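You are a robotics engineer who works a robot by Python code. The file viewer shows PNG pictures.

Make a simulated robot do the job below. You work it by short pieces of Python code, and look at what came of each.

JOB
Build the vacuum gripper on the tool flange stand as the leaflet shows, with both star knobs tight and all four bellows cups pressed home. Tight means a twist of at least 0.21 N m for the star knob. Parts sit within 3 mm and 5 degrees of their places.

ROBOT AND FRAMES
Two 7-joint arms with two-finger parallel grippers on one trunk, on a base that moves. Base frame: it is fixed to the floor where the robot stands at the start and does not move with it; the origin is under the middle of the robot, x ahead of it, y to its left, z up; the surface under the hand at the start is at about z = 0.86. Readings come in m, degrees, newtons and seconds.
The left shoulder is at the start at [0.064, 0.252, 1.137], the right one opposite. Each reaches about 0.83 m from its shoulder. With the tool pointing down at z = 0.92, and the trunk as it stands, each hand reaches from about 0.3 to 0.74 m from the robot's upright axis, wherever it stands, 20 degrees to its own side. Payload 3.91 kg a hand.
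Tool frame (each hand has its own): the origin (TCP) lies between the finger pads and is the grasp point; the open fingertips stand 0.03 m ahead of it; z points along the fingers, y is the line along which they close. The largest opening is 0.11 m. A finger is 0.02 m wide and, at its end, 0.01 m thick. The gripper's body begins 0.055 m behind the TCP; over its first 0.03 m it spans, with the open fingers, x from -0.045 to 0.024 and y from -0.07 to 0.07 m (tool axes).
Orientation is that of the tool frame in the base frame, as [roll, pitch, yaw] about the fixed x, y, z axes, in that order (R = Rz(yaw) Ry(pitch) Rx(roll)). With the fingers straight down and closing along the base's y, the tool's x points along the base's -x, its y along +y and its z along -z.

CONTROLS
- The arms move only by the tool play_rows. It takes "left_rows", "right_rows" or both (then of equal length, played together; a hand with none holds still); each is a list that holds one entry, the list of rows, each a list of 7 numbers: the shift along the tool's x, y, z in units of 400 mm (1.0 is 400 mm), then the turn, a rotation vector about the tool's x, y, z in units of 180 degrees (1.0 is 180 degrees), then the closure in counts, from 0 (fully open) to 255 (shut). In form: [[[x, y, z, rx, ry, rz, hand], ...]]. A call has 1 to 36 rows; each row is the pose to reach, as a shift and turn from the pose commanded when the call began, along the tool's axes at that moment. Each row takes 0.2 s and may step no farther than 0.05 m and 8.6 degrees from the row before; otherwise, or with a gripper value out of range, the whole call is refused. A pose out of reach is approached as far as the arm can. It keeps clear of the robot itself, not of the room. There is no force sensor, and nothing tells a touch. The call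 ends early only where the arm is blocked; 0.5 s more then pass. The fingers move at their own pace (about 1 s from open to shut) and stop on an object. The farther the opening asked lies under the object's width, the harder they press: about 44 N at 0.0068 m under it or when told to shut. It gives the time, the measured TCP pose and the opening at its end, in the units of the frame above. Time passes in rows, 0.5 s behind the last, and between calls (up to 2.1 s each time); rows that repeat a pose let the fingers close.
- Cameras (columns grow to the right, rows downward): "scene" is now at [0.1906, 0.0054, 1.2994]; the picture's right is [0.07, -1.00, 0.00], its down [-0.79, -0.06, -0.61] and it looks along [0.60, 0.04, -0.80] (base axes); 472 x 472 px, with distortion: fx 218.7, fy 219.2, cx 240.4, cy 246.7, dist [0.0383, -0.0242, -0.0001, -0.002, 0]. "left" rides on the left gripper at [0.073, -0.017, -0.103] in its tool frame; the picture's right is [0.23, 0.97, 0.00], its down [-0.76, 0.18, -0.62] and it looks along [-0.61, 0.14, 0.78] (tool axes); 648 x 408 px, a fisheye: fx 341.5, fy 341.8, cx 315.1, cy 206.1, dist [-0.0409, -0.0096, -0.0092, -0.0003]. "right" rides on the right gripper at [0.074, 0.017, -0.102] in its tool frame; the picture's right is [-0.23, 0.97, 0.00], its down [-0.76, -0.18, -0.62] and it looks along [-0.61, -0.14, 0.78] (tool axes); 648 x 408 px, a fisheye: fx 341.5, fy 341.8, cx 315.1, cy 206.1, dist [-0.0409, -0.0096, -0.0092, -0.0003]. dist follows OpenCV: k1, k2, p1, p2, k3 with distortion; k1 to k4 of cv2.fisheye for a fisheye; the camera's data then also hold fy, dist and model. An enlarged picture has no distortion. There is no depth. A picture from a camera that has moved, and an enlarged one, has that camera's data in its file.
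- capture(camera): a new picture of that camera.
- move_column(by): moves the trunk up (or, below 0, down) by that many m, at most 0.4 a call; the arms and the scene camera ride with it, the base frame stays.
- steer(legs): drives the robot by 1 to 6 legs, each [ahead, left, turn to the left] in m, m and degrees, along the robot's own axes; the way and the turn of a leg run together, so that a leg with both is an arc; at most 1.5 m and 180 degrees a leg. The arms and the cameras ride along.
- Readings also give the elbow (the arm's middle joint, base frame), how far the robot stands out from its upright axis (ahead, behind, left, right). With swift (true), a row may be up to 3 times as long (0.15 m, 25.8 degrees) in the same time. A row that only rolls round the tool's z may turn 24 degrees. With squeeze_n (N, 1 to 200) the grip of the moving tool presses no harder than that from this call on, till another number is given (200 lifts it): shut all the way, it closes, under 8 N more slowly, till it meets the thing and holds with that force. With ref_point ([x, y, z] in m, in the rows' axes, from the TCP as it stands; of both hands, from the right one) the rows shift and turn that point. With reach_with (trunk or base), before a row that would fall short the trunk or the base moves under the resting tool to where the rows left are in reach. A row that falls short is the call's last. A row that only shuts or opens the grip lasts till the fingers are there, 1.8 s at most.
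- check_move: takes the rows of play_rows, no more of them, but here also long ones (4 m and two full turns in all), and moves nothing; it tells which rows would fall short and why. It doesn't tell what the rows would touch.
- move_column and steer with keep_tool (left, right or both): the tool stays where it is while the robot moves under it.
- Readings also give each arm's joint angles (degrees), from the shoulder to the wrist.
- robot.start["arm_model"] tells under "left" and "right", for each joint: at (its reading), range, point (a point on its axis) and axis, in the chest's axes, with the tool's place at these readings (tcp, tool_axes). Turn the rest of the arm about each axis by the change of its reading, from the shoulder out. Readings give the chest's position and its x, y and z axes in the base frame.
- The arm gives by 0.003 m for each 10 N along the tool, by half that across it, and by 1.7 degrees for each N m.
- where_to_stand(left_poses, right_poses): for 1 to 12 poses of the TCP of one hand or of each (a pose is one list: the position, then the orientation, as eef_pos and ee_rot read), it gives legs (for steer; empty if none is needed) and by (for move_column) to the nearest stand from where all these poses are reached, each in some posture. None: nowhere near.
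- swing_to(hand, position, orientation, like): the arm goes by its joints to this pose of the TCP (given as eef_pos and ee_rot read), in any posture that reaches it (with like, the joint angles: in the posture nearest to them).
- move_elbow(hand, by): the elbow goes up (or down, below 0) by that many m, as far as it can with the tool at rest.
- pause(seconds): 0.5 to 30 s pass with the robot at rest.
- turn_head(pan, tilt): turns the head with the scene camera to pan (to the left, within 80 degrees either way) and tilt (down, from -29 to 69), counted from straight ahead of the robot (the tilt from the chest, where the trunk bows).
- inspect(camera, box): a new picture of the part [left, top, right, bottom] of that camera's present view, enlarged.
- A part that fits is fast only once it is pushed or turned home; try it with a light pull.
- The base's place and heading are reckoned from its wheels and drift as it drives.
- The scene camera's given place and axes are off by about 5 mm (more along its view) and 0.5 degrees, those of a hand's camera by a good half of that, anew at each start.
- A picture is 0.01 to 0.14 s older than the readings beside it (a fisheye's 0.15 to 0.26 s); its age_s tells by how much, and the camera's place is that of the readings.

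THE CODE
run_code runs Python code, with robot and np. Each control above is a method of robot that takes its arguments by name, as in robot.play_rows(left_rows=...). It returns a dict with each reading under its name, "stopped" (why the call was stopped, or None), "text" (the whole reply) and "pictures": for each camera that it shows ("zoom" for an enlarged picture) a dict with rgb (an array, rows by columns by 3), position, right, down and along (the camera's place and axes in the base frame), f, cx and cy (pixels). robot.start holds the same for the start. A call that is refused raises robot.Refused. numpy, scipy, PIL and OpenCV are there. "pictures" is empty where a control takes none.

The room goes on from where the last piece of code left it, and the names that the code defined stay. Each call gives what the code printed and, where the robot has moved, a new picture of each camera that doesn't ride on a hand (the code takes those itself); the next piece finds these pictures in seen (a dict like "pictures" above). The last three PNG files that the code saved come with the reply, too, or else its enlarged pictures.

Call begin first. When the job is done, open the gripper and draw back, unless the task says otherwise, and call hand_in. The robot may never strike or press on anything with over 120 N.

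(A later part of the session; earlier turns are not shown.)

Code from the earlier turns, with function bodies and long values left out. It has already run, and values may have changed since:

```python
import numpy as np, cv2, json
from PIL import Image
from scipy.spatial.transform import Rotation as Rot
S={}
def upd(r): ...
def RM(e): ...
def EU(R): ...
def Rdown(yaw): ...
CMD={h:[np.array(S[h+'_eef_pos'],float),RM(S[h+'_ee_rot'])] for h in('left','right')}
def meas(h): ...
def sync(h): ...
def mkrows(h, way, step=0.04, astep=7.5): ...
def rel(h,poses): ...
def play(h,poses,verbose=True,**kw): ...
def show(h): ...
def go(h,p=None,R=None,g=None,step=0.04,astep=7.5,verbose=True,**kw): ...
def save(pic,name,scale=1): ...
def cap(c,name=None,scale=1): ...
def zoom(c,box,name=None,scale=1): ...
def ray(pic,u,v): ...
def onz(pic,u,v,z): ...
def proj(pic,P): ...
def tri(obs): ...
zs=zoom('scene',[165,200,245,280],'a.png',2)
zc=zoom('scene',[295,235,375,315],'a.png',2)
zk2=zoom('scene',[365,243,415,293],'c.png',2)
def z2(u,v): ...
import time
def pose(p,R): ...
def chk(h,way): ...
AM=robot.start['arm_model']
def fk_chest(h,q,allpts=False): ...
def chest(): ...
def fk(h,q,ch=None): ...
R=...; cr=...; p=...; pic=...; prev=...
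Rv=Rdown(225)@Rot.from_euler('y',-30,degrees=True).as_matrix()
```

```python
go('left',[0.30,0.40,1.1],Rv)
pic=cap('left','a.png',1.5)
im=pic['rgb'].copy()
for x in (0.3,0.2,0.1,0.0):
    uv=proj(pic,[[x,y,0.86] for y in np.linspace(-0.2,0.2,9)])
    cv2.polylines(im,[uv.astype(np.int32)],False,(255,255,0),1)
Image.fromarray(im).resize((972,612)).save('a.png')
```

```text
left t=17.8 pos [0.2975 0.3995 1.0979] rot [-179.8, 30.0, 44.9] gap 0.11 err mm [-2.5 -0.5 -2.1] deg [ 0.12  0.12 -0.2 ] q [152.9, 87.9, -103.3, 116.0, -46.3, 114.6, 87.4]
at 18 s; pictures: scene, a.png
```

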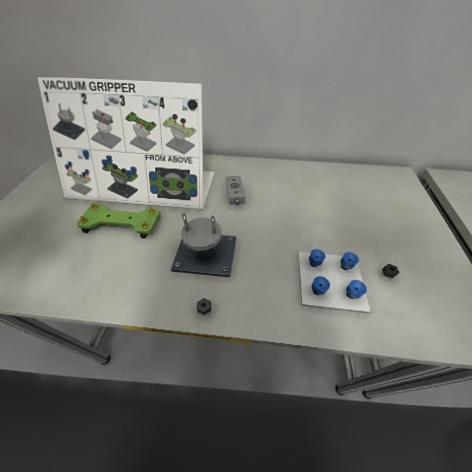

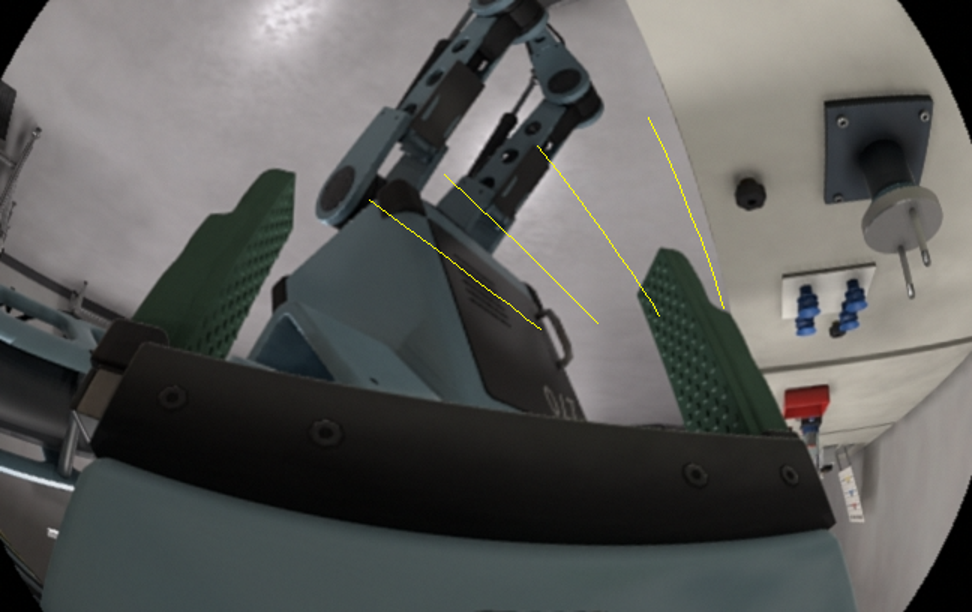

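```python
from scipy.optimize import least_squares
RNG=np.array(AM['left']['range'])
def ik(h,p,R,q0,ch=None,w=0.002):
    mid=RNG.mean(1); half=(RNG[:,1]-RNG[:,0])/2
    def res(q):
        P,Rt,pts,_=fk(h,q,ch)
        return np.r_[(P-p)*10,Rot.from_matrix(Rt@R.T).as_rotvec()*2,w*10*((q-mid)/half)**3]
    s=least_squares(res,np.clip(q0,RNG[:,0]+1,RNG[:,1]-1),bounds=(RNG[:,0],RNG[:,1]),x_scale=50,max_nfev=60)
    P,Rt,pts,_=fk(h,s.x,ch)
    return s.x,np.linalg.norm(P-p),np.min(np.minimum(s.x-RNG[:,0],RNG[:,1]-s.x)),pts[3]
c0,C0=chest()
qr0=np.array([120,30,60,70,50,80,0.]); ql0=np.array([120,30,-60,70,-50,80,0.])
for base in [(0.12,0.25),(0.15,0.2),(0.15,0.1)]:
    print('base',base); ch=(c0+[base[0],base[1],0],C0)
    for nm,p,y in [('block',[0.738,0.06,0.895],12),('blockup',[0.738,0.06,1.03],12),('stand',[0.513,0.117,0.965],87),('standup',[0.513,0.117,1.05],87),('plate',[0.589,0.354,0.9],87)]:
        q,e,mg,el=ik('right',np.array(p),Rdown(y),qr0,ch); print(' R',nm,np.round(q),'err %.4f margin %.0f'%(e,mg),el)
    for nm,p,y in [('stand',[0.513,0.117,0.965],-93),('plate',[0.589,0.354,0.9],-93)]:
        q,e,mg,el=ik('left',np.array(p),Rdown(y),ql0,ch); print(' L',nm,np.round(q),'err %.4f margin %.0f'%(e,mg),el)
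```

```text
base (0.12, 0.25)
 R block [137. -23. 147.  63.  47.  63. 149.] err 0.0119 margin 0 [0.4868 0.1132 1.2183]
 R blockup [111. -23.  52.  46. 119. 115. 152.] err 0.0372 margin 0 [0.5001 0.1064 1.1228]
 R stand [163. -23. 147. 122.  69.  71.  24.] err 0.1115 margin 0 [0.4195 0.1132 1.3428]
 R standup [170. -23. 147. 111.  56.  81.  41.] err 0.1107 margin 0 [0.3924 0.1132 1.37  ]
 R plate [110. -23. 147.   2.  54.  99. 115.] err 0.1189 margin 0 [0.4911 0.1132 1.0701]
 L stand [ 147.  -14. -116.   87.  -55.   62.  172.] err 0.0000 margin 0 [0.4644 0.3941 1.2819]
 L plate [118.  30. -99. 106. -92.  82. 163.] err 0.0000 margin 9 [0.4877 0.6422 1.1338]
base (0.15, 0.2)
 R block [133. -23. 147.  54.  46.  73. 156.] err 0.0389 margin 0 [0.5217 0.0632 1.1979]
 R blockup [147. -23. 147.  53.  43.  87. 158.] err 0.0380 margin 0 [0.498  0.0632 1.269 ]
 R stand [165. -23. 147. 133.  76.  73.  12.] err 0.1459 margin 0 [0.4422 0.0632 1.3508]
 R standup [170. -23. 147. 118.  61.  84.  34.] err 0.1455 margin 0 [0.4224 0.0632 1.37  ]
 R plate [108. -23. 147.   2.  61.  99. 115.] err 0.1520 margin 0 [0.5189 0.0632 1.0605]
 L stand [ 158.  -11. -122.  102.  -48.   51.  172.] err 0.0000 margin 0 [0.4692 0.3652 1.333 ]
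 L plate [116.  40. -97. 116. -94.  84. 163.] err 0.0000 margin 9 [0.4881 0.6435 1.1252]
base (0.15, 0.1)
 R block [120. -23. 147.  21.  41.  87. 172.] err 0.0460 margin 0 [ 0.5279 -0.0368  1.1268]
 R blockup [134. -23. 147.  20.  43. 100. 172.] err 0.0463 margin 0 [ 0.5209 -0.0368  1.2014]
 R stand [160. -23. 147. 131.  80.  83.  11.] err 0.2193 margin 0 [ 0.4593 -0.0368  1.3312]
 R standup [170. -23. 147. 118.  66.  91.  32.] err 0.2196 margin 0 [ 0.4224 -0.0368  1.37  ]
 R plate [106. -23. 147.   2.  71.  92. 111.] err 0.2010 margin 0 [ 0.5159 -0.0368  1.0491]
 L stand [ 161.    4. -128.  118.  -55.   47.  172.] err 0.0000 margin 0 [0.4681 0.3498 1.3525]
 L plate [112.  56. -93. 119. -95.  85. 150.] err 0.0000 margin 22 [0.4229 0.6126 1.1173]
at 18 s; pictures: none, as the robot has not moved
```

```python
qs0=np.array([120,30,-80,80,-70,80,0.])
def ikb(h,p,R,ch=None):
    best=None
    for j7 in(-120,0,120):
        q0=qs0.copy(); q0[6]=j7
        s=ik(h,np.array(p),R,q0,ch)
        sc_=s[1]*1e4+np.sum(((s[0]-RNG.mean(1))/((RNG[:,1]-RNG[:,0])/2))**6)
        if best is None or sc_<best[0]: best=(sc_,s)
    return best[1]
for base in [(0.12,0.25),(0.15,0.2),(0.15,0.1)]:
    print('base',base); ch=(c0+[base[0],base[1],0],C0)
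    for nm,p,y in [('block',[0.738,0.06,0.895],12),('blockup',[0.738,0.06,1.03],12),('stand',[0.513,0.117,0.965],87),('standup',[0.513,0.117,1.05],87),('stand-',[0.513,0.117,0.965],-93),('plate',[0.589,0.354,0.9],87)]:
        q,e,mg,el=ikb('right',np.array(p),Rdown(y),ch); print(' R',nm,np.round(q),'err %.4f margin %.0f'%(e,mg),el)
    for nm,p,y in [('stand',[0.513,0.117,0.965],-93),('plate',[0.589,0.354,0.9],-93),('stand+',[0.513,0.117,0.965],87),('plate+',[0.589,0.354,0.9],87)]:
        q,e,mg,el=ikb('left',np.array(p),Rdown(y),ch); print(' L',nm,np.round(q),'err %.4f margin %.0f'%(e,mg),el)
```

```text
base (0.12, 0.25)
 R block [ 115.   27.  -97.   70.  -89.   83. -149.] err 0.0000 margin 23 [ 0.4944 -0.1256  1.1237]
 R blockup [ 129.   26.  -97.   68.  -79.   93. -150.] err 0.0000 margin 22 [ 0.4896 -0.122   1.1981]
 R stand [ 155.   28. -129.  125.  -70.   58.  172.] err 0.0000 margin 0 [ 0.4348 -0.1394  1.3083]
 R standup [ 150.   37. -107.  122.  -66.   80.  172.] err 0.0000 margin 0 [ 0.4282 -0.1769  1.2819]
 R stand- [126.  39. -96. 125. -84.  85.  -1.] err 0.0000 margin 19 [ 0.4598 -0.1863  1.1763]
 R plate [ 128.   -8. -113.   76.  -72.   70.  172.] err 0.0000 margin 0 [0.5055 0.0733 1.1879]
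 L stand [ 147.  -14. -116.   87.  -55.   62.  172.] err 0.0000 margin 0 [0.4644 0.3941 1.2819]
 L plate [118.  30. -99. 106. -92.  82. 163.] err 0.0000 margin 9 [0.4877 0.6422 1.1338]
 L stand+ [126.  -8. -96.  87. -80.  84.   1.] err 0.0000 margin 15 [0.5055 0.4241 1.1841]
 L plate+ [118.  30. -99. 106. -91.  81. -17.] err 0.0000 margin 34 [0.4879 0.6417 1.1371]
base (0.15, 0.2)
 R block [ 116.   25.  -98.   77.  -89.   82. -139.] err 0.0000 margin 33 [ 0.5291 -0.1634  1.1271]
 R blockup [ 130.   24.  -97.   76.  -78.   92. -141.] err 0.0000 margin 23 [ 0.5227 -0.1606  1.2037]
 R stand [ 125.   30.  -94.  126.  -85.   86. -171.] err 0.0000 margin 1 [ 0.5155 -0.1911  1.1736]
 R standup [ 129.   29.  -83.  123.  -74.   95. -172.] err 0.0000 margin 0 [ 0.5109 -0.1895  1.2035]
 R stand- [127.  30. -96. 126. -84.  84.   9.] err 0.0000 margin 18 [ 0.5142 -0.1901  1.1856]
 R plate [ 135.  -19. -120.   72.  -60.   63.  172.] err 0.0000 margin 0 [0.51   0.0824 1.2137]
 L stand [ 125.    0.  -93.  102.  -83.   85. -172.] err 0.0000 margin 0 [0.5445 0.4232 1.1774]
 L plate [116.  40. -97. 116. -94.  84. 163.] err 0.0000 margin 9 [0.4881 0.6435 1.1252]
 L stand+ [127.  -0. -96. 102. -81.  82.   8.] err 0.0000 margin 23 [0.5421 0.4219 1.1924]
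 L plate+ [117.  40. -99. 116. -93.  82. -17.] err 0.0000 margin 28 [0.4888 0.6428 1.1322]
base (0.15, 0.1)
 R block [ 116.   10.  -98.   67.  -88.   82. -135.] err 0.0000 margin 33 [ 0.5471 -0.1793  1.1251]
 R blockup [ 130.    9.  -96.   65.  -77.   91. -137.] err 0.0000 margin 24 [ 0.54   -0.1764  1.2055]
 R stand [ 125.   12.  -94.  113.  -84.   85. -166.] err 0.0000 margin 6 [ 0.5432 -0.1892  1.1806]
 R standup [ 131.   12.  -85.  110.  -74.   92. -168.] err 0.0000 margin 4 [ 0.5352 -0.1903  1.22  ]
 R stand- [128.  11. -96. 113. -82.  82.  14.] err 0.0000 margin 31 [ 0.5412 -0.1879  1.1941]
 R plate [109. -23. -88.  58. -98.  83. 172.] err 0.0263 margin 0 [0.5059 0.0058 1.0936]
 L stand [ 161.    4. -128.  118.  -55.   47.  172.] err 0.0000 margin 0 [0.4681 0.3498 1.3525]
 L plate [112.  56. -93. 119. -95.  85. 150.] err 0.0000 margin 22 [0.4229 0.6126 1.1173]
 L stand+ [128.  17. -97. 118. -82.  82.   7.] err 0.0000 margin 26 [0.5359 0.4224 1.1928]
 L plate+ [114.  56. -95. 119. -95.  85. -30.] err 0.0000 margin 25 [0.4234 0.6125 1.1214]
at 18 s; pictures: none, as the robot has not moved
```

```python
def swing(h,p,R,like=None):
    kw={} if like is None else {'like':[float(x) for x in like]}
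    r=upd(robot.swing_to(hand=h,position=[float(x) for x in p],orientation=[float(x) for x in EU(R)],**kw))
    CMD[h]=[np.array(p,float),R]
    if r['stopped']: print('STOPPED',r['stopped']); sync(h)
    show(h); return r
q,e,mg,el=ikb('left',[0.40,0.28,1.12],Rdown(87)); print(q,e,mg,el)
swing('left',[0.40,0.28,1.12],Rdown(87),q)
q,e,mg,el=ikb('right',[0.42,-0.25,1.12],Rdown(0)); print(q,e,mg,el)
r=swing('right',[0.42,-0.25,1.12],Rdown(0),q); print(r['text'])
```

```text
[141.8733  60.0817 -86.8851 118.4822 -66.6766 105.2805 -31.0825] 9.409583355816885e-06 9.719504812749008 [0.2377 0.5257 1.2176]
left t=21.1 pos [0.3992 0.28   1.1199] rot [-179.8, 0.0, -92.9] gap 0.11 err mm [-0.8  0.  -0.1] deg [-0.01 -0.2   0.1 ] q [138.8, 60.1, -83.1, 118.5, -67.5, 106.7, -30.4]
[ 141.5654   53.9532  -88.0982  114.6851  -67.2752  103.345  -116.3346] 8.751967026682874e-06 11.654960543709379 [ 0.2638 -0.5033  1.2277]
right t=26.4 pos [ 0.4205 -0.2502  1.1194] rot [180.0, -0.2, 179.9] gap 0.1101 err mm [ 0.5 -0.2 -0.6] deg [ 0.   0.2 -0.1] q [145.5, 53.8, -93.7, 114.6, -66.1, 100.6, -117.5]
time: 26.4
left_eef_pos: [0.3991, 0.2802, 1.12]
left_ee_rot: [-179.9, -0.1, -92.8]
left_finger_gap: 0.11
left_joint angles: [137.5, 60.1, -82.3, 118.7, -67.9, 106.9, -30.2]
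left_elbow: [0.2383, 0.5265, 1.2066]
right_eef_pos: [0.4205, -0.2502, 1.1194]
right_ee_rot: [180.0, -0.2, 179.9]
right_finger_gap: 0.1101
right_joint angles: [145.5, 53.8, -93.7, 114.6, -66.1, 100.6, -117.5]
right_elbow: [0.2569, -0.5009, 1.2421]
trunk travel left (down, up): [-0.4, 0.114]
robot x, y, heading: [-0.0034, 0.0013, -0.1]
stands out: [0.471, 0.291, 0.595, 0.57]
chest position: [0.0465, -0.0004, 1.1468]
chest axes: [[0.8931, 0.0, -0.4498], [0.0, 1.0, 0.0], [0.4498, 0.0, 0.8931]]
head pan, tilt: [4.1, 52.1]
at 26 s; pictures: scene
```

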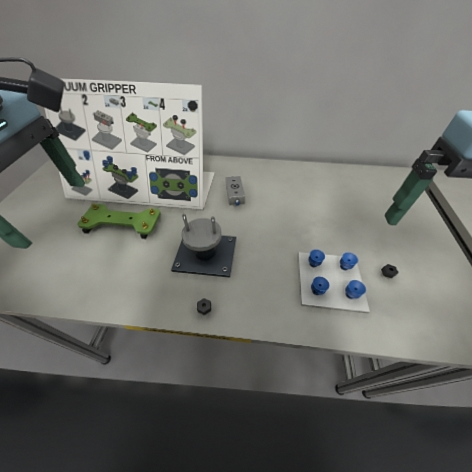

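```python
sc0=cap('scene')
pl=cap('left','a.png',1.5); pr=cap('right','b.png',1.5)
# leaflet: bottom corners from scene, top corners assuming same y as bottom ones
zl=zoom('scene',[30,60,220,220],'c.png',2)
```

```text
at 26 s; pictures: a.png, b.png, c.png
```

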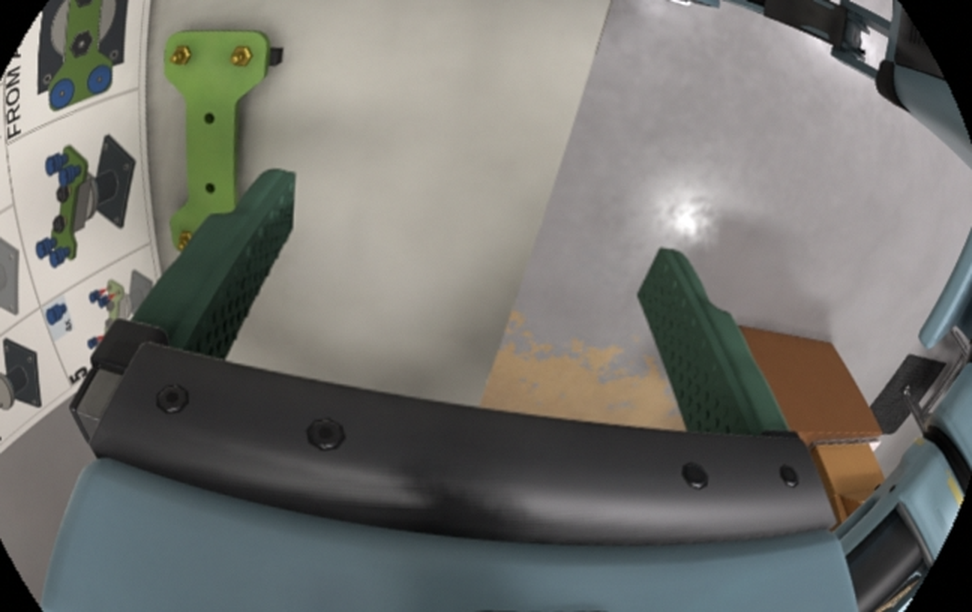

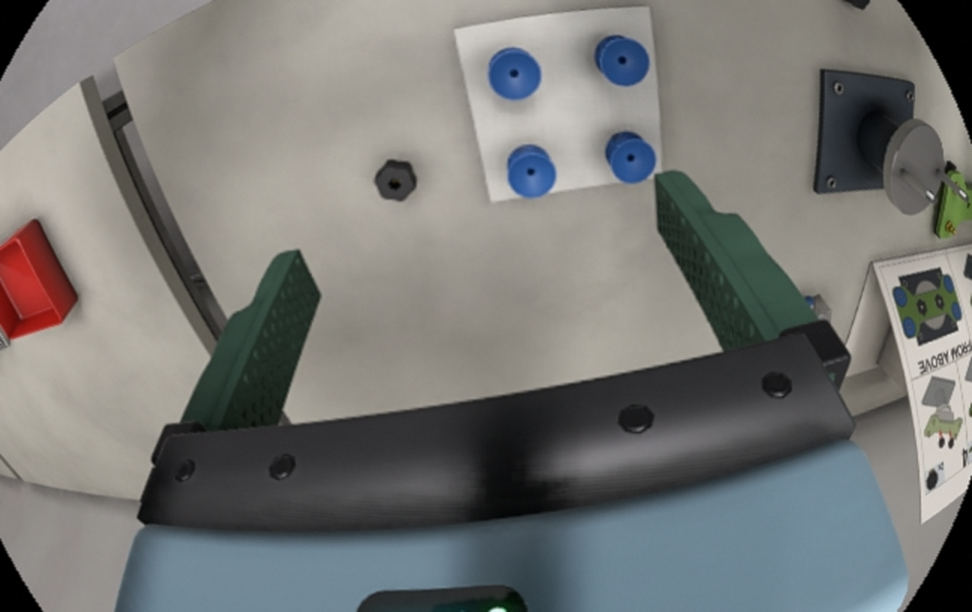

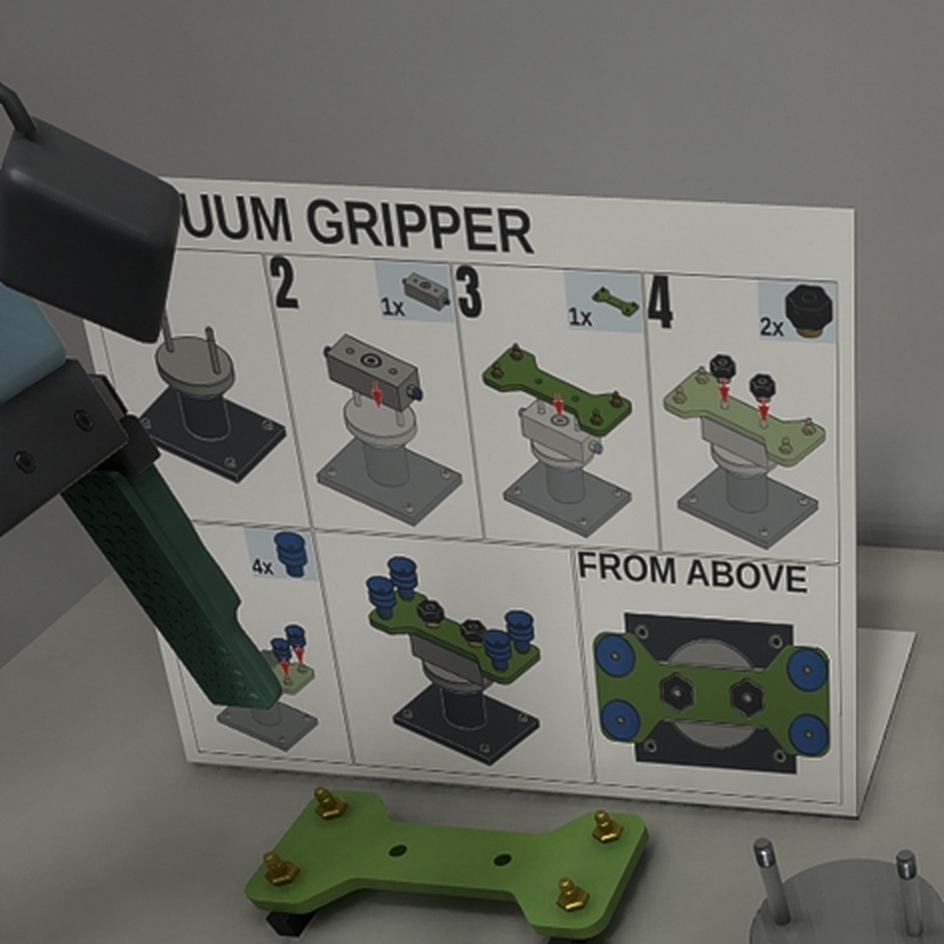

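```python
def s15(u,v): return ((u+0.5)/1.5-0.5,(v+0.5)/1.5-0.5)
print('top right',tri([(zl,*z2(853,210)),(pr,*s15(922,523))]))
print('bottom right',tri([(zl,*z2(858,815)),(pr,*s15(874,262))]))
print('plate hole1',tri([(zl,*z2(502,859)),(pl,*s15(209,118))]))
print('plate hole2',tri([(zl,*z2(397,850)),(pl,*s15(210,188))]))
print('knob2',tri([(zk2,*z2(500,453)),(pr,*s15(394,184))]))
print('cup hole',tri([(zc,*z2(716,606)),(pr,*s15(514,73))]))
print('bolt',tri([(zs,*z2(705,785)),(pr,*s15(838,88))]))
```

```text
top right (array([0.8047, 0.1404, 1.1216]), [np.float64(1.12), np.float64(1.12)])
bottom right (array([0.6592, 0.1473, 0.8635]), [np.float64(0.13), np.float64(0.13)])
plate hole1 (array([0.5945, 0.3291, 0.8795]), [np.float64(0.78), np.float64(0.78)])
plate hole2 (array([0.597 , 0.3897, 0.8792]), [np.float64(0.31), np.float64(0.31)])
knob2 (array([ 0.4915, -0.3286,  0.8596]), [np.float64(0.53), np.float64(0.53)])
cup hole (array([ 0.4217, -0.2213,  0.8815]), [np.float64(0.12), np.float64(0.12)])
bolt (array([0.46  , 0.0604, 0.8653]), [np.float64(0.53), np.float64(0.53)])
at 26 s; pictures: none, as the robot has not moved
```

```python
r=upd(robot.steer(legs=[[0.14,0.12,0]])); print(r['text'])
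sync('left'); sync('right')
r=upd(robot.turn_head(pan=0,tilt=55))
```

```text
time: 28.0
left_eef_pos: [0.5439, 0.4055, 1.1192]
left_ee_rot: [179.9, -0.2, -92.7]
left_finger_gap: 0.11
left_joint angles: [137.5, 60.1, -82.3, 118.6, -67.9, 106.8, -30.3]
left_elbow: [0.3845, 0.6461, 1.2097]
right_eef_pos: [0.5653, -0.1259, 1.1186]
right_ee_rot: [-179.9, -0.4, 179.9]
right_finger_gap: 0.1101
right_joint angles: [145.5, 53.8, -93.7, 114.6, -66.0, 100.6, -117.4]
right_elbow: [0.4008, -0.3818, 1.2431]
trunk travel left (down, up): [-0.401, 0.114]
robot x, y, heading: [0.1455, 0.1208, -0.4]
stands out: [0.474, 0.289, 0.597, 0.568]
chest position: [0.1898, 0.1231, 1.146]
chest axes: [[0.8922, 0.0008, -0.4516], [-0.0017, 1.0, -0.0016], [0.4516, 0.0022, 0.8922]]
head pan, tilt: [4.1, 52.2]
at 29 s; pictures: scene
```

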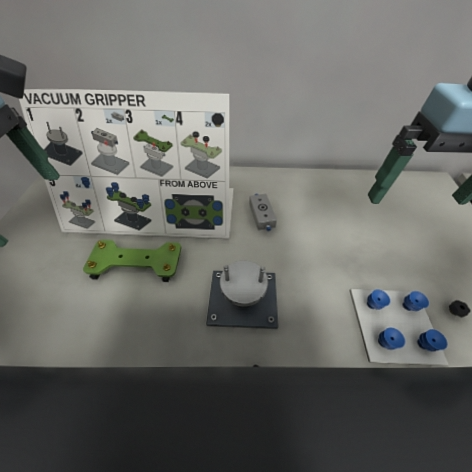

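```python
go('left',[0.52,0.48,1.12],Rdown(87))
go('right',[0.54,0.10,1.08],Rdown(0))
pic=cap('right','a.png',1.5)
go('right',[0.52,0.117,1.06],Rdown(-93))
pic=cap('right','b.png',1.5)
```

```text
left t=30.0 pos [0.5199 0.4791 1.1219] rot [-179.6, 0.0, -93.2] gap 0.11 err mm [-0.1 -0.9  1.9] deg [-0.02 -0.4  -0.2 ] q [136.7, 72.6, -79.5, 119.8, -69.2, 111.9, -41.6]
right t=31.6 pos [0.5412 0.1018 1.0812] rot [179.8, 0.1, 179.9] gap 0.1101 err mm [1.2 1.8 1.2] deg [ 0.2 -0.1 -0.1] q [141.4, 18.2, -93.5, 107.4, -66.4, 87.2, -91.8]
right t=34.6 pos [0.516 0.114 1.062] rot [179.7, 0.0, 86.7] gap 0.1101 err mm [-4. -3.  2.] deg [-0.02 -0.3  -0.3 ] q [153.4, 13.9, -106.8, 111.3, -58.3, 72.7, 0.4]
at 35 s; pictures: scene, a.png, b.png
```

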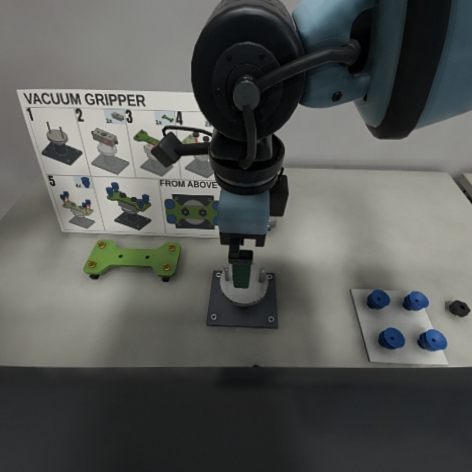

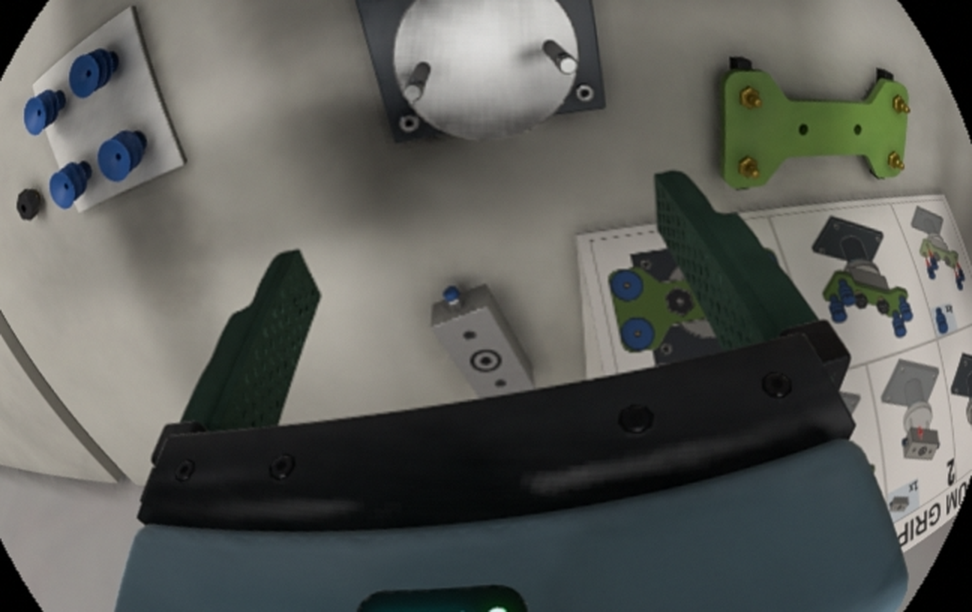

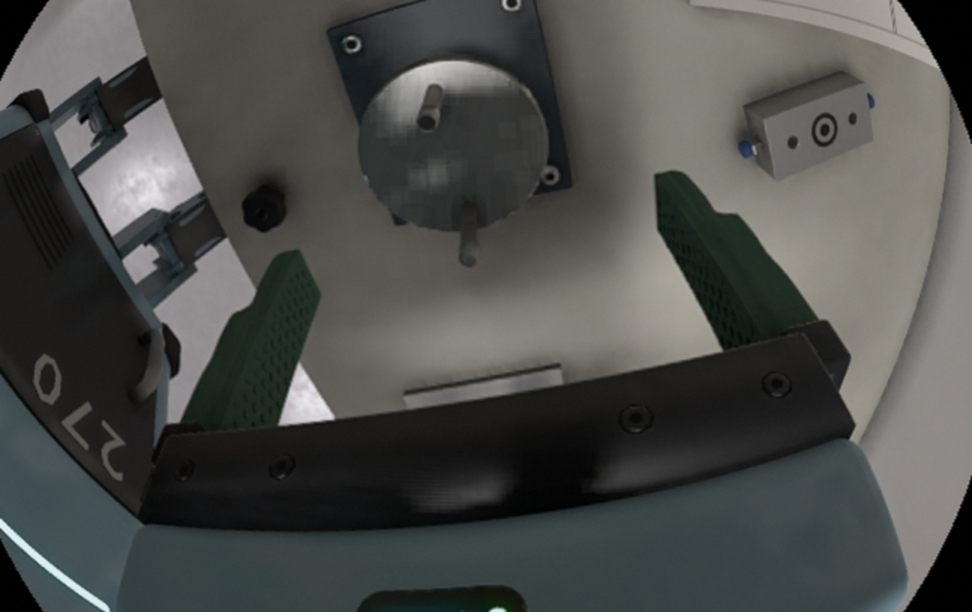

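```python
for i in range(3):
    upd(robot.pause(seconds=1)); show('right'); pic=cap('right'); print(pic['position'],S['chest position'],fk('right',S['right_joint angles'])[0])
z=zoom('right',[234-54,30-30,234+54,30+38],'a.png',1.5); print({k:(v if k!='rgb' else v.shape) for k,v in z.items()})
z=zoom('right',[548-54,86-34,548+54,86+34],'b.png',1.5); print({k:(v if k!='rgb' else v.shape) for k,v in z.items()})
z=zoom('right',[300-90,120-70,300+90,120+70],'c.png',1.5); print({k:(v if k!='rgb' else v.shape) for k,v in z.items()})
```

```text
right t=35.6 pos [0.5156 0.1144 1.0622] rot [179.8, 0.0, 87.1] gap 0.1101 err mm [-4.4 -2.6  2.2] deg [-0.01 -0.2   0.1 ] q [153.4, 13.8, -106.7, 111.3, -58.3, 72.7, 0.3]
[0.5366 0.1876 1.1632] [0.1864, 0.122, 1.1458] [0.5155 0.1152 1.0606]
right t=36.6 pos [0.5156 0.1144 1.0622] rot [179.8, 0.0, 87.1] gap 0.1101 err mm [-4.4 -2.6  2.2] deg [-0.01 -0.2   0.1 ] q [153.4, 13.8, -106.7, 111.3, -58.3, 72.7, 0.3]
[0.5366 0.1876 1.1632] [0.1864, 0.122, 1.1458] [0.5155 0.1152 1.0606]
right t=37.6 pos [0.5156 0.1144 1.0622] rot [179.8, 0.0, 87.1] gap 0.1101 err mm [-4.4 -2.6  2.2] deg [-0.01 -0.2   0.1 ] q [153.4, 13.8, -106.7, 111.3, -58.3, 72.7, 0.3]
[0.5366 0.1876 1.1632] [0.1864, 0.122, 1.1458] [0.5155 0.1152 1.0606]
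{'position': array([0.5366, 0.1876, 1.1632]), 'right': array([ 0.9608, -0.2771,  0.0047]), 'down': array([-0.2197, -0.7513,  0.6223]), 'along': array([-0.169 , -0.599 , -0.7828]), 'f': 1552.9, 'cx': 779.7, 'cy': 1253.2, 'age_s': 0.222, 'rgb': (648, 648, 3)}
{'position': array([0.5366, 0.1876, 1.1632]), 'right': array([ 0.9608, -0.2771,  0.0047]), 'down': array([-0.2197, -0.7513,  0.6223]), 'along': array([-0.169 , -0.599 , -0.7828]), 'f': 787.0, 'cx': -475.5, 'cy': 739.6, 'age_s': 0.222, 'rgb': (648, 648, 3)}
{'position': array([0.5366, 0.1876, 1.1632]), 'right': array([ 0.9608, -0.2771,  0.0047]), 'down': array([-0.2197, -0.7513,  0.6223]), 'along': array([-0.169 , -0.599 , -0.7828]), 'f': 1093.0, 'cx': 381.7, 'cy': 632.9, 'age_s': 0.222, 'rgb': (648, 648, 3)}
at 38 s; pictures: scene, a.png, b.png, c.png
```

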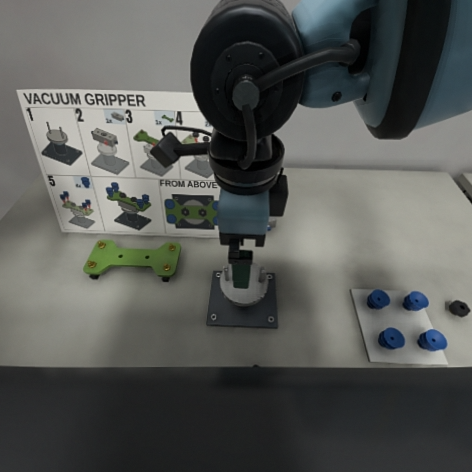

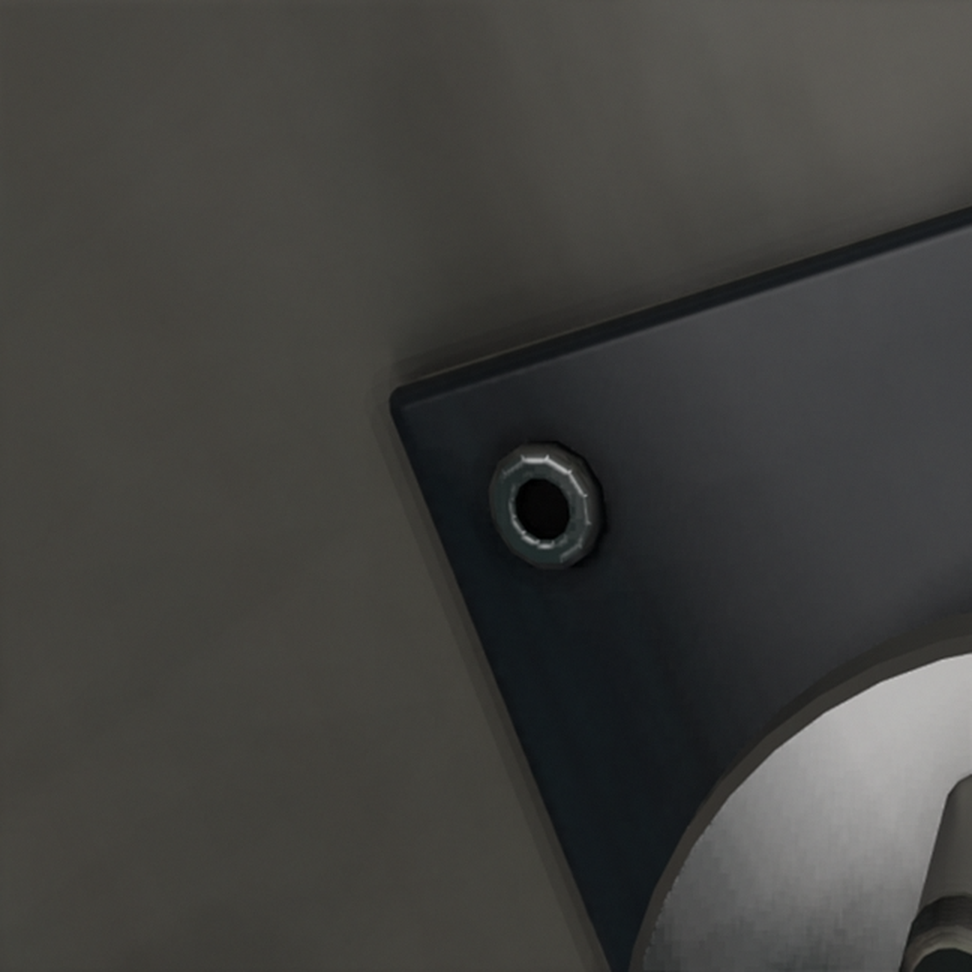

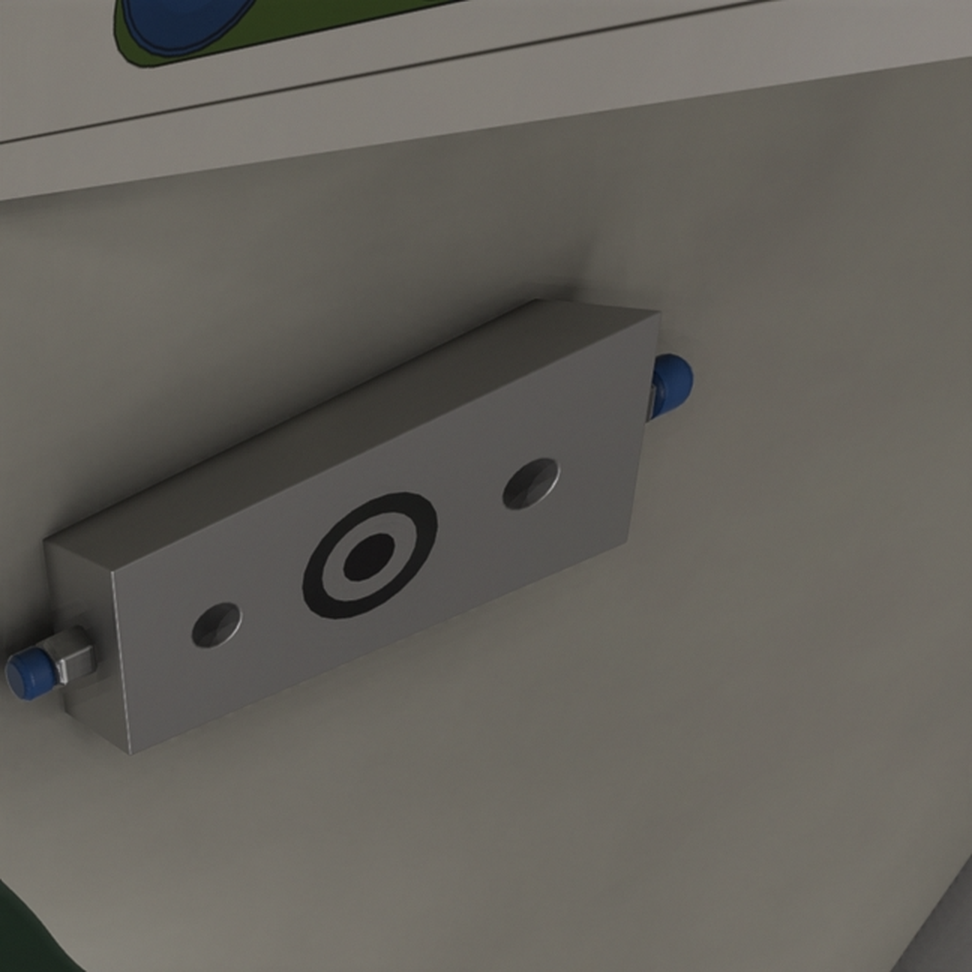

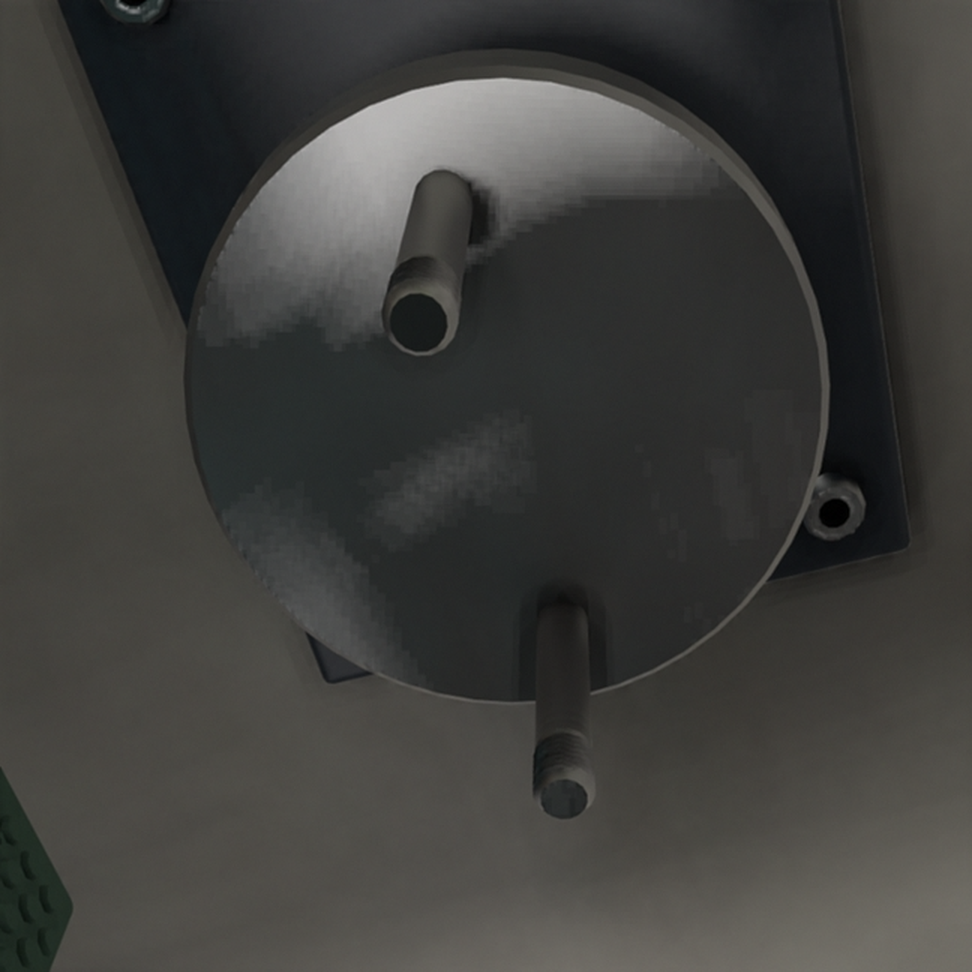

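```python
from scipy.ndimage import map_coordinates, gaussian_filter, gaussian_filter1d
def plane_view(pic,c,half,res,ax=None):
    # ax: 3x2 plane axes; default: image right=+x, image down=-y
    ax=np.array([[1.,0],[0,-1],[0,0]]) if ax is None else ax
    n=int(round(half/res)); t=np.arange(-n,n+1)*res
    U,V=np.meshgrid(t,t); P=np.array(c)+U[...,None]*ax[:,0]+V[...,None]*ax[:,1]
    uv=proj(pic,P.reshape(-1,3)).reshape(U.shape+(2,)).astype(np.float32)
    im=cv2.remap(pic['rgb'],uv[...,0],uv[...,1],cv2.INTER_CUBIC,borderMode=cv2.BORDER_REPLICATE)
    return im,(lambda u,v:np.array(c)+(u-n)*res*ax[:,0]+(v-n)*res*ax[:,1])
def find_circle(im,rpx,search,pol=1,rtol=0.25,chan=None):
    # pol=1: dark inside; -1: light inside; 0: either
    g=cv2.cvtColor(im,cv2.COLOR_RGB2GRAY).astype(np.float32) if chan is None else chan(im.astype(np.float32))
    g=gaussian_filter(g,1.0); n=(g.shape[0]-1)//2
    gl=np.log(np.maximum(g,0)+15)
    gy,gx=np.gradient(gaussian_filter(gl,1.5)); mag=np.hypot(gx,gy)+1e-9; sat=np.minimum(mag,0.02)/mag; gx*=sat; gy*=sat
    best=(-1e9,)
    for r in rpx*np.array([1-rtol*0.6,1-rtol*0.3,1,1+rtol*0.3,1+rtol*0.6]):
        m=int(r+4); yy,xx=np.mgrid[-m:m+1,-m:m+1]; rr=np.hypot(xx,yy)+1e-9; w=np.exp(-(rr-r)**2/4); w/=w.sum()
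        if pol!=0:
            s=pol*(cv2.filter2D(gx,-1,(w*xx/rr).astype(np.float32))+cv2.filter2D(gy,-1,(w*yy/rr).astype(np.float32)))
        else:
            m2=np.hypot(gx,gy)+1e-9; a=(gx*gx-gy*gy)/m2; b=2*gx*gy/m2
            s=cv2.filter2D(a,-1,(w*(xx*xx-yy*yy)/rr**2).astype(np.float32))+cv2.filter2D(b,-1,(w*2*xx*yy/rr**2).astype(np.float32))
        Y,X=np.mgrid[:g.shape[0],:g.shape[1]]; s[np.hypot(X-n,Y-n)>search]=-1e9
        i=np.unravel_index(np.argmax(s),s.shape)
        if s[i]>best[0]: best=(s[i],i[1],i[0],r)
    score,cx,cy,r=best; th=np.linspace(0,2*np.pi,72,endpoint=False)
    for it,wd in enumerate((max(4,0.15*r),3,2.5)):
        rs=np.arange(r-wd-2,r+wd+2,0.25)
        X=cx+np.outer(np.cos(th),rs); Y=cy+np.outer(np.sin(th),rs)
        pr=map_coordinates(g,[Y,X],order=1,mode='nearest'); d=gaussian_filter1d(pr,3,axis=1,order=1)
        d=np.abs(d) if pol==0 else d*pol
        d=d[:,8:-8]; k=np.argmax(d,1); w=np.clip(d[np.arange(72),k],0,None); w=np.minimum(w,np.median(w)+1e-9)/(np.median(w)+1e-9); re=rs[8:-8][k]
        px=cx+re*np.cos(th); py=cy+re*np.sin(th)
        s=least_squares(lambda a:w*(np.hypot(px-a[0],py-a[1])-a[2]),[cx,cy,r],loss='cauchy',f_scale=0.6); cx,cy,r=s.x
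    e=np.abs(np.hypot(px-cx,py-cy)-r)
    return cx,cy,r,score/0.02,np.mean((e<1.2)&(w>0.3))
def recam(pic,o,Rc):
    p=dict(pic); p['position']=np.array(o); p['right'],p['down'],p['along']=Rc[:,0],Rc[:,1],Rc[:,2]; return p
def camR(pic):
    U,_,Vt=np.linalg.svd(np.stack([pic['right'],pic['down'],pic['along']],1)); return U@Vt
def zoom_at(c,full,P,half):
    d=np.array([[1,0,0],[-1,0,0],[0,1,0],[0,-1,0],[0,0,1],[0,0,-1]])*half
    uv=proj(full,np.array(P)+d); u,v=proj(full,P); H,W=full['rgb'].shape[:2]
    if not(8<u<W-8 and 8<v<H-8) or (np.array(P)-full['position'])@full['along']<0.03: return None
    m=max(np.abs(uv-[u,v]).max(),22)
    box=[max(0,u-m),max(0,v-m),min(W,u+m),min(H,v+m)]
    try: z=zoom(c,box)
    except robot.Refused as e: return None
    return recam(z,full['position'],camR(full))
def measure(c,full,P,r,search=0.005,pol=1,ax=None,rtol=0.25,chan=None,z=None):
    half=r*1.4+search
    z=zoom_at(c,full,P,half*1.2) if z is None else z
    if z is None: return None
    res=min(max(r/28,0.00008),0.00015)
    im,f=plane_view(z,P,half,res,ax)
    cx,cy,rp,score,inl=find_circle(im,r/res,search/res,pol,rtol,chan)
    Q=f(cx,cy); d=Q-full['position']; dist=np.linalg.norm(d)
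    vis=im.copy(); cv2.circle(vis,(int(round(cx*16)),int(round(cy*16))),int(round(rp*16)),(255,0,0),1,cv2.LINE_AA,4)
    return dict(P=Q,r=rp*res,score=score,inl=inl,dc=camR(full).T@d/dist,dist=dist,vis=vis)
def sheet(items,name,size=160,cols=6):
    ims=[]
    for lab,im in items:
        im=cv2.resize(im,(size,size),interpolation=cv2.INTER_AREA); im=np.clip(255*(im/255.)**0.7,0,255).astype(np.uint8); cv2.putText(im,lab,(2,12),0,0.4,(255,255,0),1); ims.append(im)
    while len(ims)%cols: ims.append(np.zeros((size,size,3),np.uint8))
    Image.fromarray(np.vstack([np.hstack(ims[i:i+cols]) for i in range(0,len(ims),cols)])).save(name)
pic=cap('right')
for nm,uv,zz in [('b_nl',(351,44),0.87),('b_fl',(512,3),0.87),('b_fr',(549,175),0.87),('studL',(428,123),0.975),('studR',(467,259),0.975),('dot',(824,129),0.885),('knob1',(263,212),0.875)]:
    print(nm,onz(pic,*s15(*uv),zz))
sc=cap('scene','a.png',2)
```

```text
b_nl [0.4602 0.1679 0.87  ]
b_fl [0.5535 0.1636 0.87  ]
b_fr [0.5485 0.0527 0.87  ]
studL [0.5046 0.1352 0.975 ]
studR [0.5013 0.0713 0.975 ]
dot [0.7466 0.0574 0.885 ]
knob1 [0.3627 0.0863 0.875 ]
at 38 s; pictures: a.png
```

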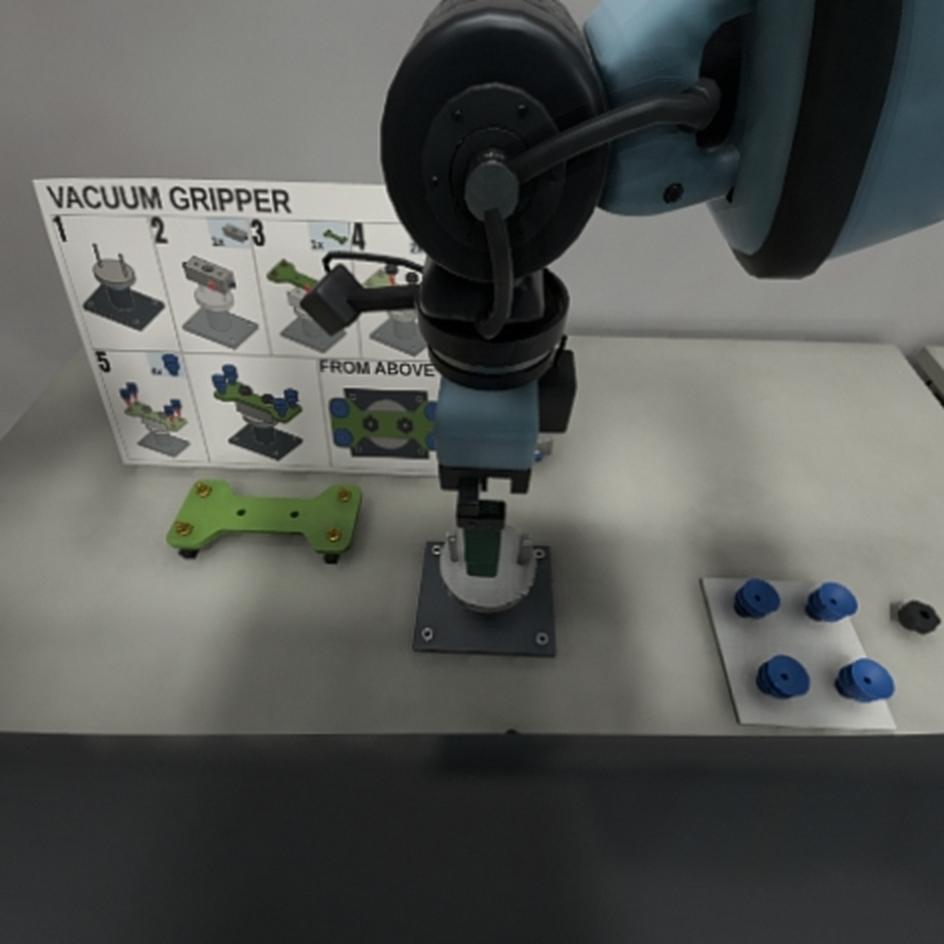

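```python
print(tri([(pic,*s15(351,44)),(sc,*z2(427,634))]),tri([(pic,*s15(549,175)),(sc,*z2(538,553))]),tri([(pic,*s15(512,3)),(sc,*z2(437,549))]))
print(tri([(pic,*s15(428,123)),(sc,*z2(451,540))]),tri([(pic,*s15(467,259)),(sc,*z2(526,540))]))
print([onz(sc,*z2(*p),0.89) for p in [(757,598),(829,603),(784,677),(861,681)]],[onz(sc,*z2(*p),0.882) for p in [(294,514),(241,512)]],onz(sc,*z2(542,638),0.868))
```

```text
(array([0.4619, 0.1709, 0.8797]), [np.float64(2.49), np.float64(2.49)]) (array([0.5469, 0.0603, 0.8823]), [np.float64(2.05), np.float64(2.05)]) (array([0.5518, 0.1669, 0.8809]), [np.float64(2.58), np.float64(2.58)])
(array([0.5049, 0.1425, 0.987 ]), [np.float64(4.33), np.float64(4.33)]) (array([0.5029, 0.0838, 0.9905]), [np.float64(2.93), np.float64(2.93)])
[array([ 0.494 , -0.1451,  0.89  ]), array([ 0.4893, -0.2121,  0.89  ]), array([ 0.4221, -0.1426,  0.89  ]), array([ 0.4189, -0.2085,  0.89  ])] [array([0.5939, 0.3308, 0.882 ]), array([0.5965, 0.3897, 0.882 ])] [0.4611 0.0627 0.868 ]
at 38 s; pictures: none, as the robot has not moved
```

```python
LM={'b_nl':([0.461,0.169,0.872],0.0025,1),'b_fl':([0.552,0.165,0.872],0.0025,1),'b_fr':([0.548,0.056,0.872],0.0025,1),'b_nr':([0.457,0.060,0.872],0.0025,1),
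'sL':([0.505,0.139,0.985],0.003,0),'sR':([0.502,0.079,0.985],0.003,0),'dot':([0.7466,0.0574,0.885],0.0047,1),
'c1':([0.494,-0.147,0.888],0.0025,1),'c2':([0.490,-0.217,0.888],0.0025,1),'c3':([0.422,-0.144,0.888],0.0025,1),'c4':([0.419,-0.214,0.888],0.0025,1),
'p1':([0.594,0.329,0.880],0.0048,1),'p2':([0.597,0.389,0.880],0.0048,1)}
LM={k:[np.array(v[0]),v[1],v[2]] for k,v in LM.items()}
VIEWS=[]
def tool_mask(h):
    m=np.zeros((408,648),np.uint8)
    poly=np.array([(0,612),(0,440),(150,420),(235,305),(280,245),(305,245),(326,295),(290,418),(715,340),(650,230),(650,165),(685,168),(745,210),(820,315),(972,330),(972,612)])/1.5
    if h=='left': poly[:,0]=632-poly[:,0]
    cv2.fillPoly(m,[poly.astype(np.int32)],1); return cv2.dilate(m,np.ones((9,9),np.uint8))
MASK={h:tool_mask(h) for h in('left','right')}
def view(h,names=None,search=0.008,full=None,store=True,mask=True):
    raw=cap(h); full=raw if full is None else full(raw)
    obs={}
    for k in names or LM:
        P,r,pol=LM[k]; u,v=proj(full,P)
        if not(10<u<638 and 10<v<398) or np.hypot(u-315,v-206)>315 or (P-full['position'])@full['along']<0.03 or (mask and MASK[h][int(v),int(u)]): continue
        m=measure(h,full,P,r,search,pol)
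        if m: obs[k]=m
    V=dict(h=h,cmd=(CMD[h][0].copy(),CMD[h][1].copy()),meas=meas(h),cam=(np.array(raw['position']),camR(raw)),q=np.array(S[h+'_joint angles']),ch=chest(),obs=obs,pic=full)
    if store: VIEWS.append(V)
    return V
def lookpose(T,yaw,zt,tx=0,ty=0):
    R=Rdown(yaw)@Rot.from_euler('xy',[tx,ty],degrees=True).as_matrix()
    d=R@np.array([-0.42,-0.1,0.9]); o=R@np.array([0.074,0.017,-0.102])
    # camera ray through target
    s=(T[2]-zt-o[2])/d[2]
    return np.array([T[0]-o[0]-s*d[0],T[1]-o[1]-s*d[1],zt]),R
t0=time.time()
view('right')
for yaw in(-45,0):
    p,R=lookpose([0.503,0.11,0.93],yaw,1.09); go('right',p,R); upd(robot.pause(seconds=0.6)); view('right')
print(time.time()-t0)
sheet([('%d %s %.1f %.2f'%(i,k,m['r']*1e3,m['inl']),m['vis']) for i,V in enumerate(VIEWS) for k,m in V['obs'].items()],'a.png')
for V in VIEWS: print({k:m['P'] for k,m in V['obs'].items()})
```

```text
right t=39.3 pos [0.4754 0.1497 1.0926] rot [179.8, -0.2, 135.5] gap 0.1101 err mm [-2.  -3.   2.6] deg [0.28 0.   0.5 ] q [149.1, 9.8, -93.9, 110.6, -59.3, 80.8, -38.1]
right t=41.6 pos [0.4511 0.1196 1.0916] rot [179.7, 0.3, 180.0] gap 0.1101 err mm [-3.6 -2.5  1.6] deg [ 0.3 -0.3  0. ] q [143.3, 14.6, -87.1, 118.8, -62.9, 85.8, -76.1]
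41.84933948516846
{'b_nl': array([0.4609, 0.1668, 0.872 ]), 'b_fr': array([0.5497, 0.0515, 0.872 ]), 'b_nr': array([0.4604, 0.0629, 0.872 ]), 'sL': array([0.506 , 0.1378, 0.985 ]), 'sR': array([0.5039, 0.0755, 0.985 ]), 'dot': array([0.7485, 0.0571, 0.885 ])}
{'b_nl': array([0.4633, 0.1675, 0.872 ]), 'b_fl': array([0.5554, 0.1644, 0.872 ]), 'b_fr': array([0.553 , 0.0581, 0.872 ]), 'b_nr': array([0.4594, 0.0551, 0.872 ]), 'sL': array([0.5068, 0.1424, 0.985 ]), 'sR': array([0.5089, 0.0765, 0.985 ]), 'c1': array([ 0.4887, -0.1521,  0.888 ])}
{'b_nl': array([0.4653, 0.1714, 0.872 ]), 'b_fl': array([0.5581, 0.1684, 0.872 ]), 'b_fr': array([0.5509, 0.0544, 0.872 ]), 'b_nr': array([0.4619, 0.0586, 0.872 ]), 'sL': array([0.5081, 0.1442, 0.985 ]), 'sR': array([0.5053, 0.0858, 0.985 ]), 'c1': array([ 0.4922, -0.1481,  0.888 ]), 'c2': array([ 0.4907, -0.2229,  0.888 ]), 'c3': array([ 0.4188, -0.1458,  0.888 ]), 'c4': array([ 0.4175, -0.2195,  0.888 ]), 'p2': array([0.5984, 0.391 , 0.88  ])}
at 42 s; pictures: scene, a.png
```

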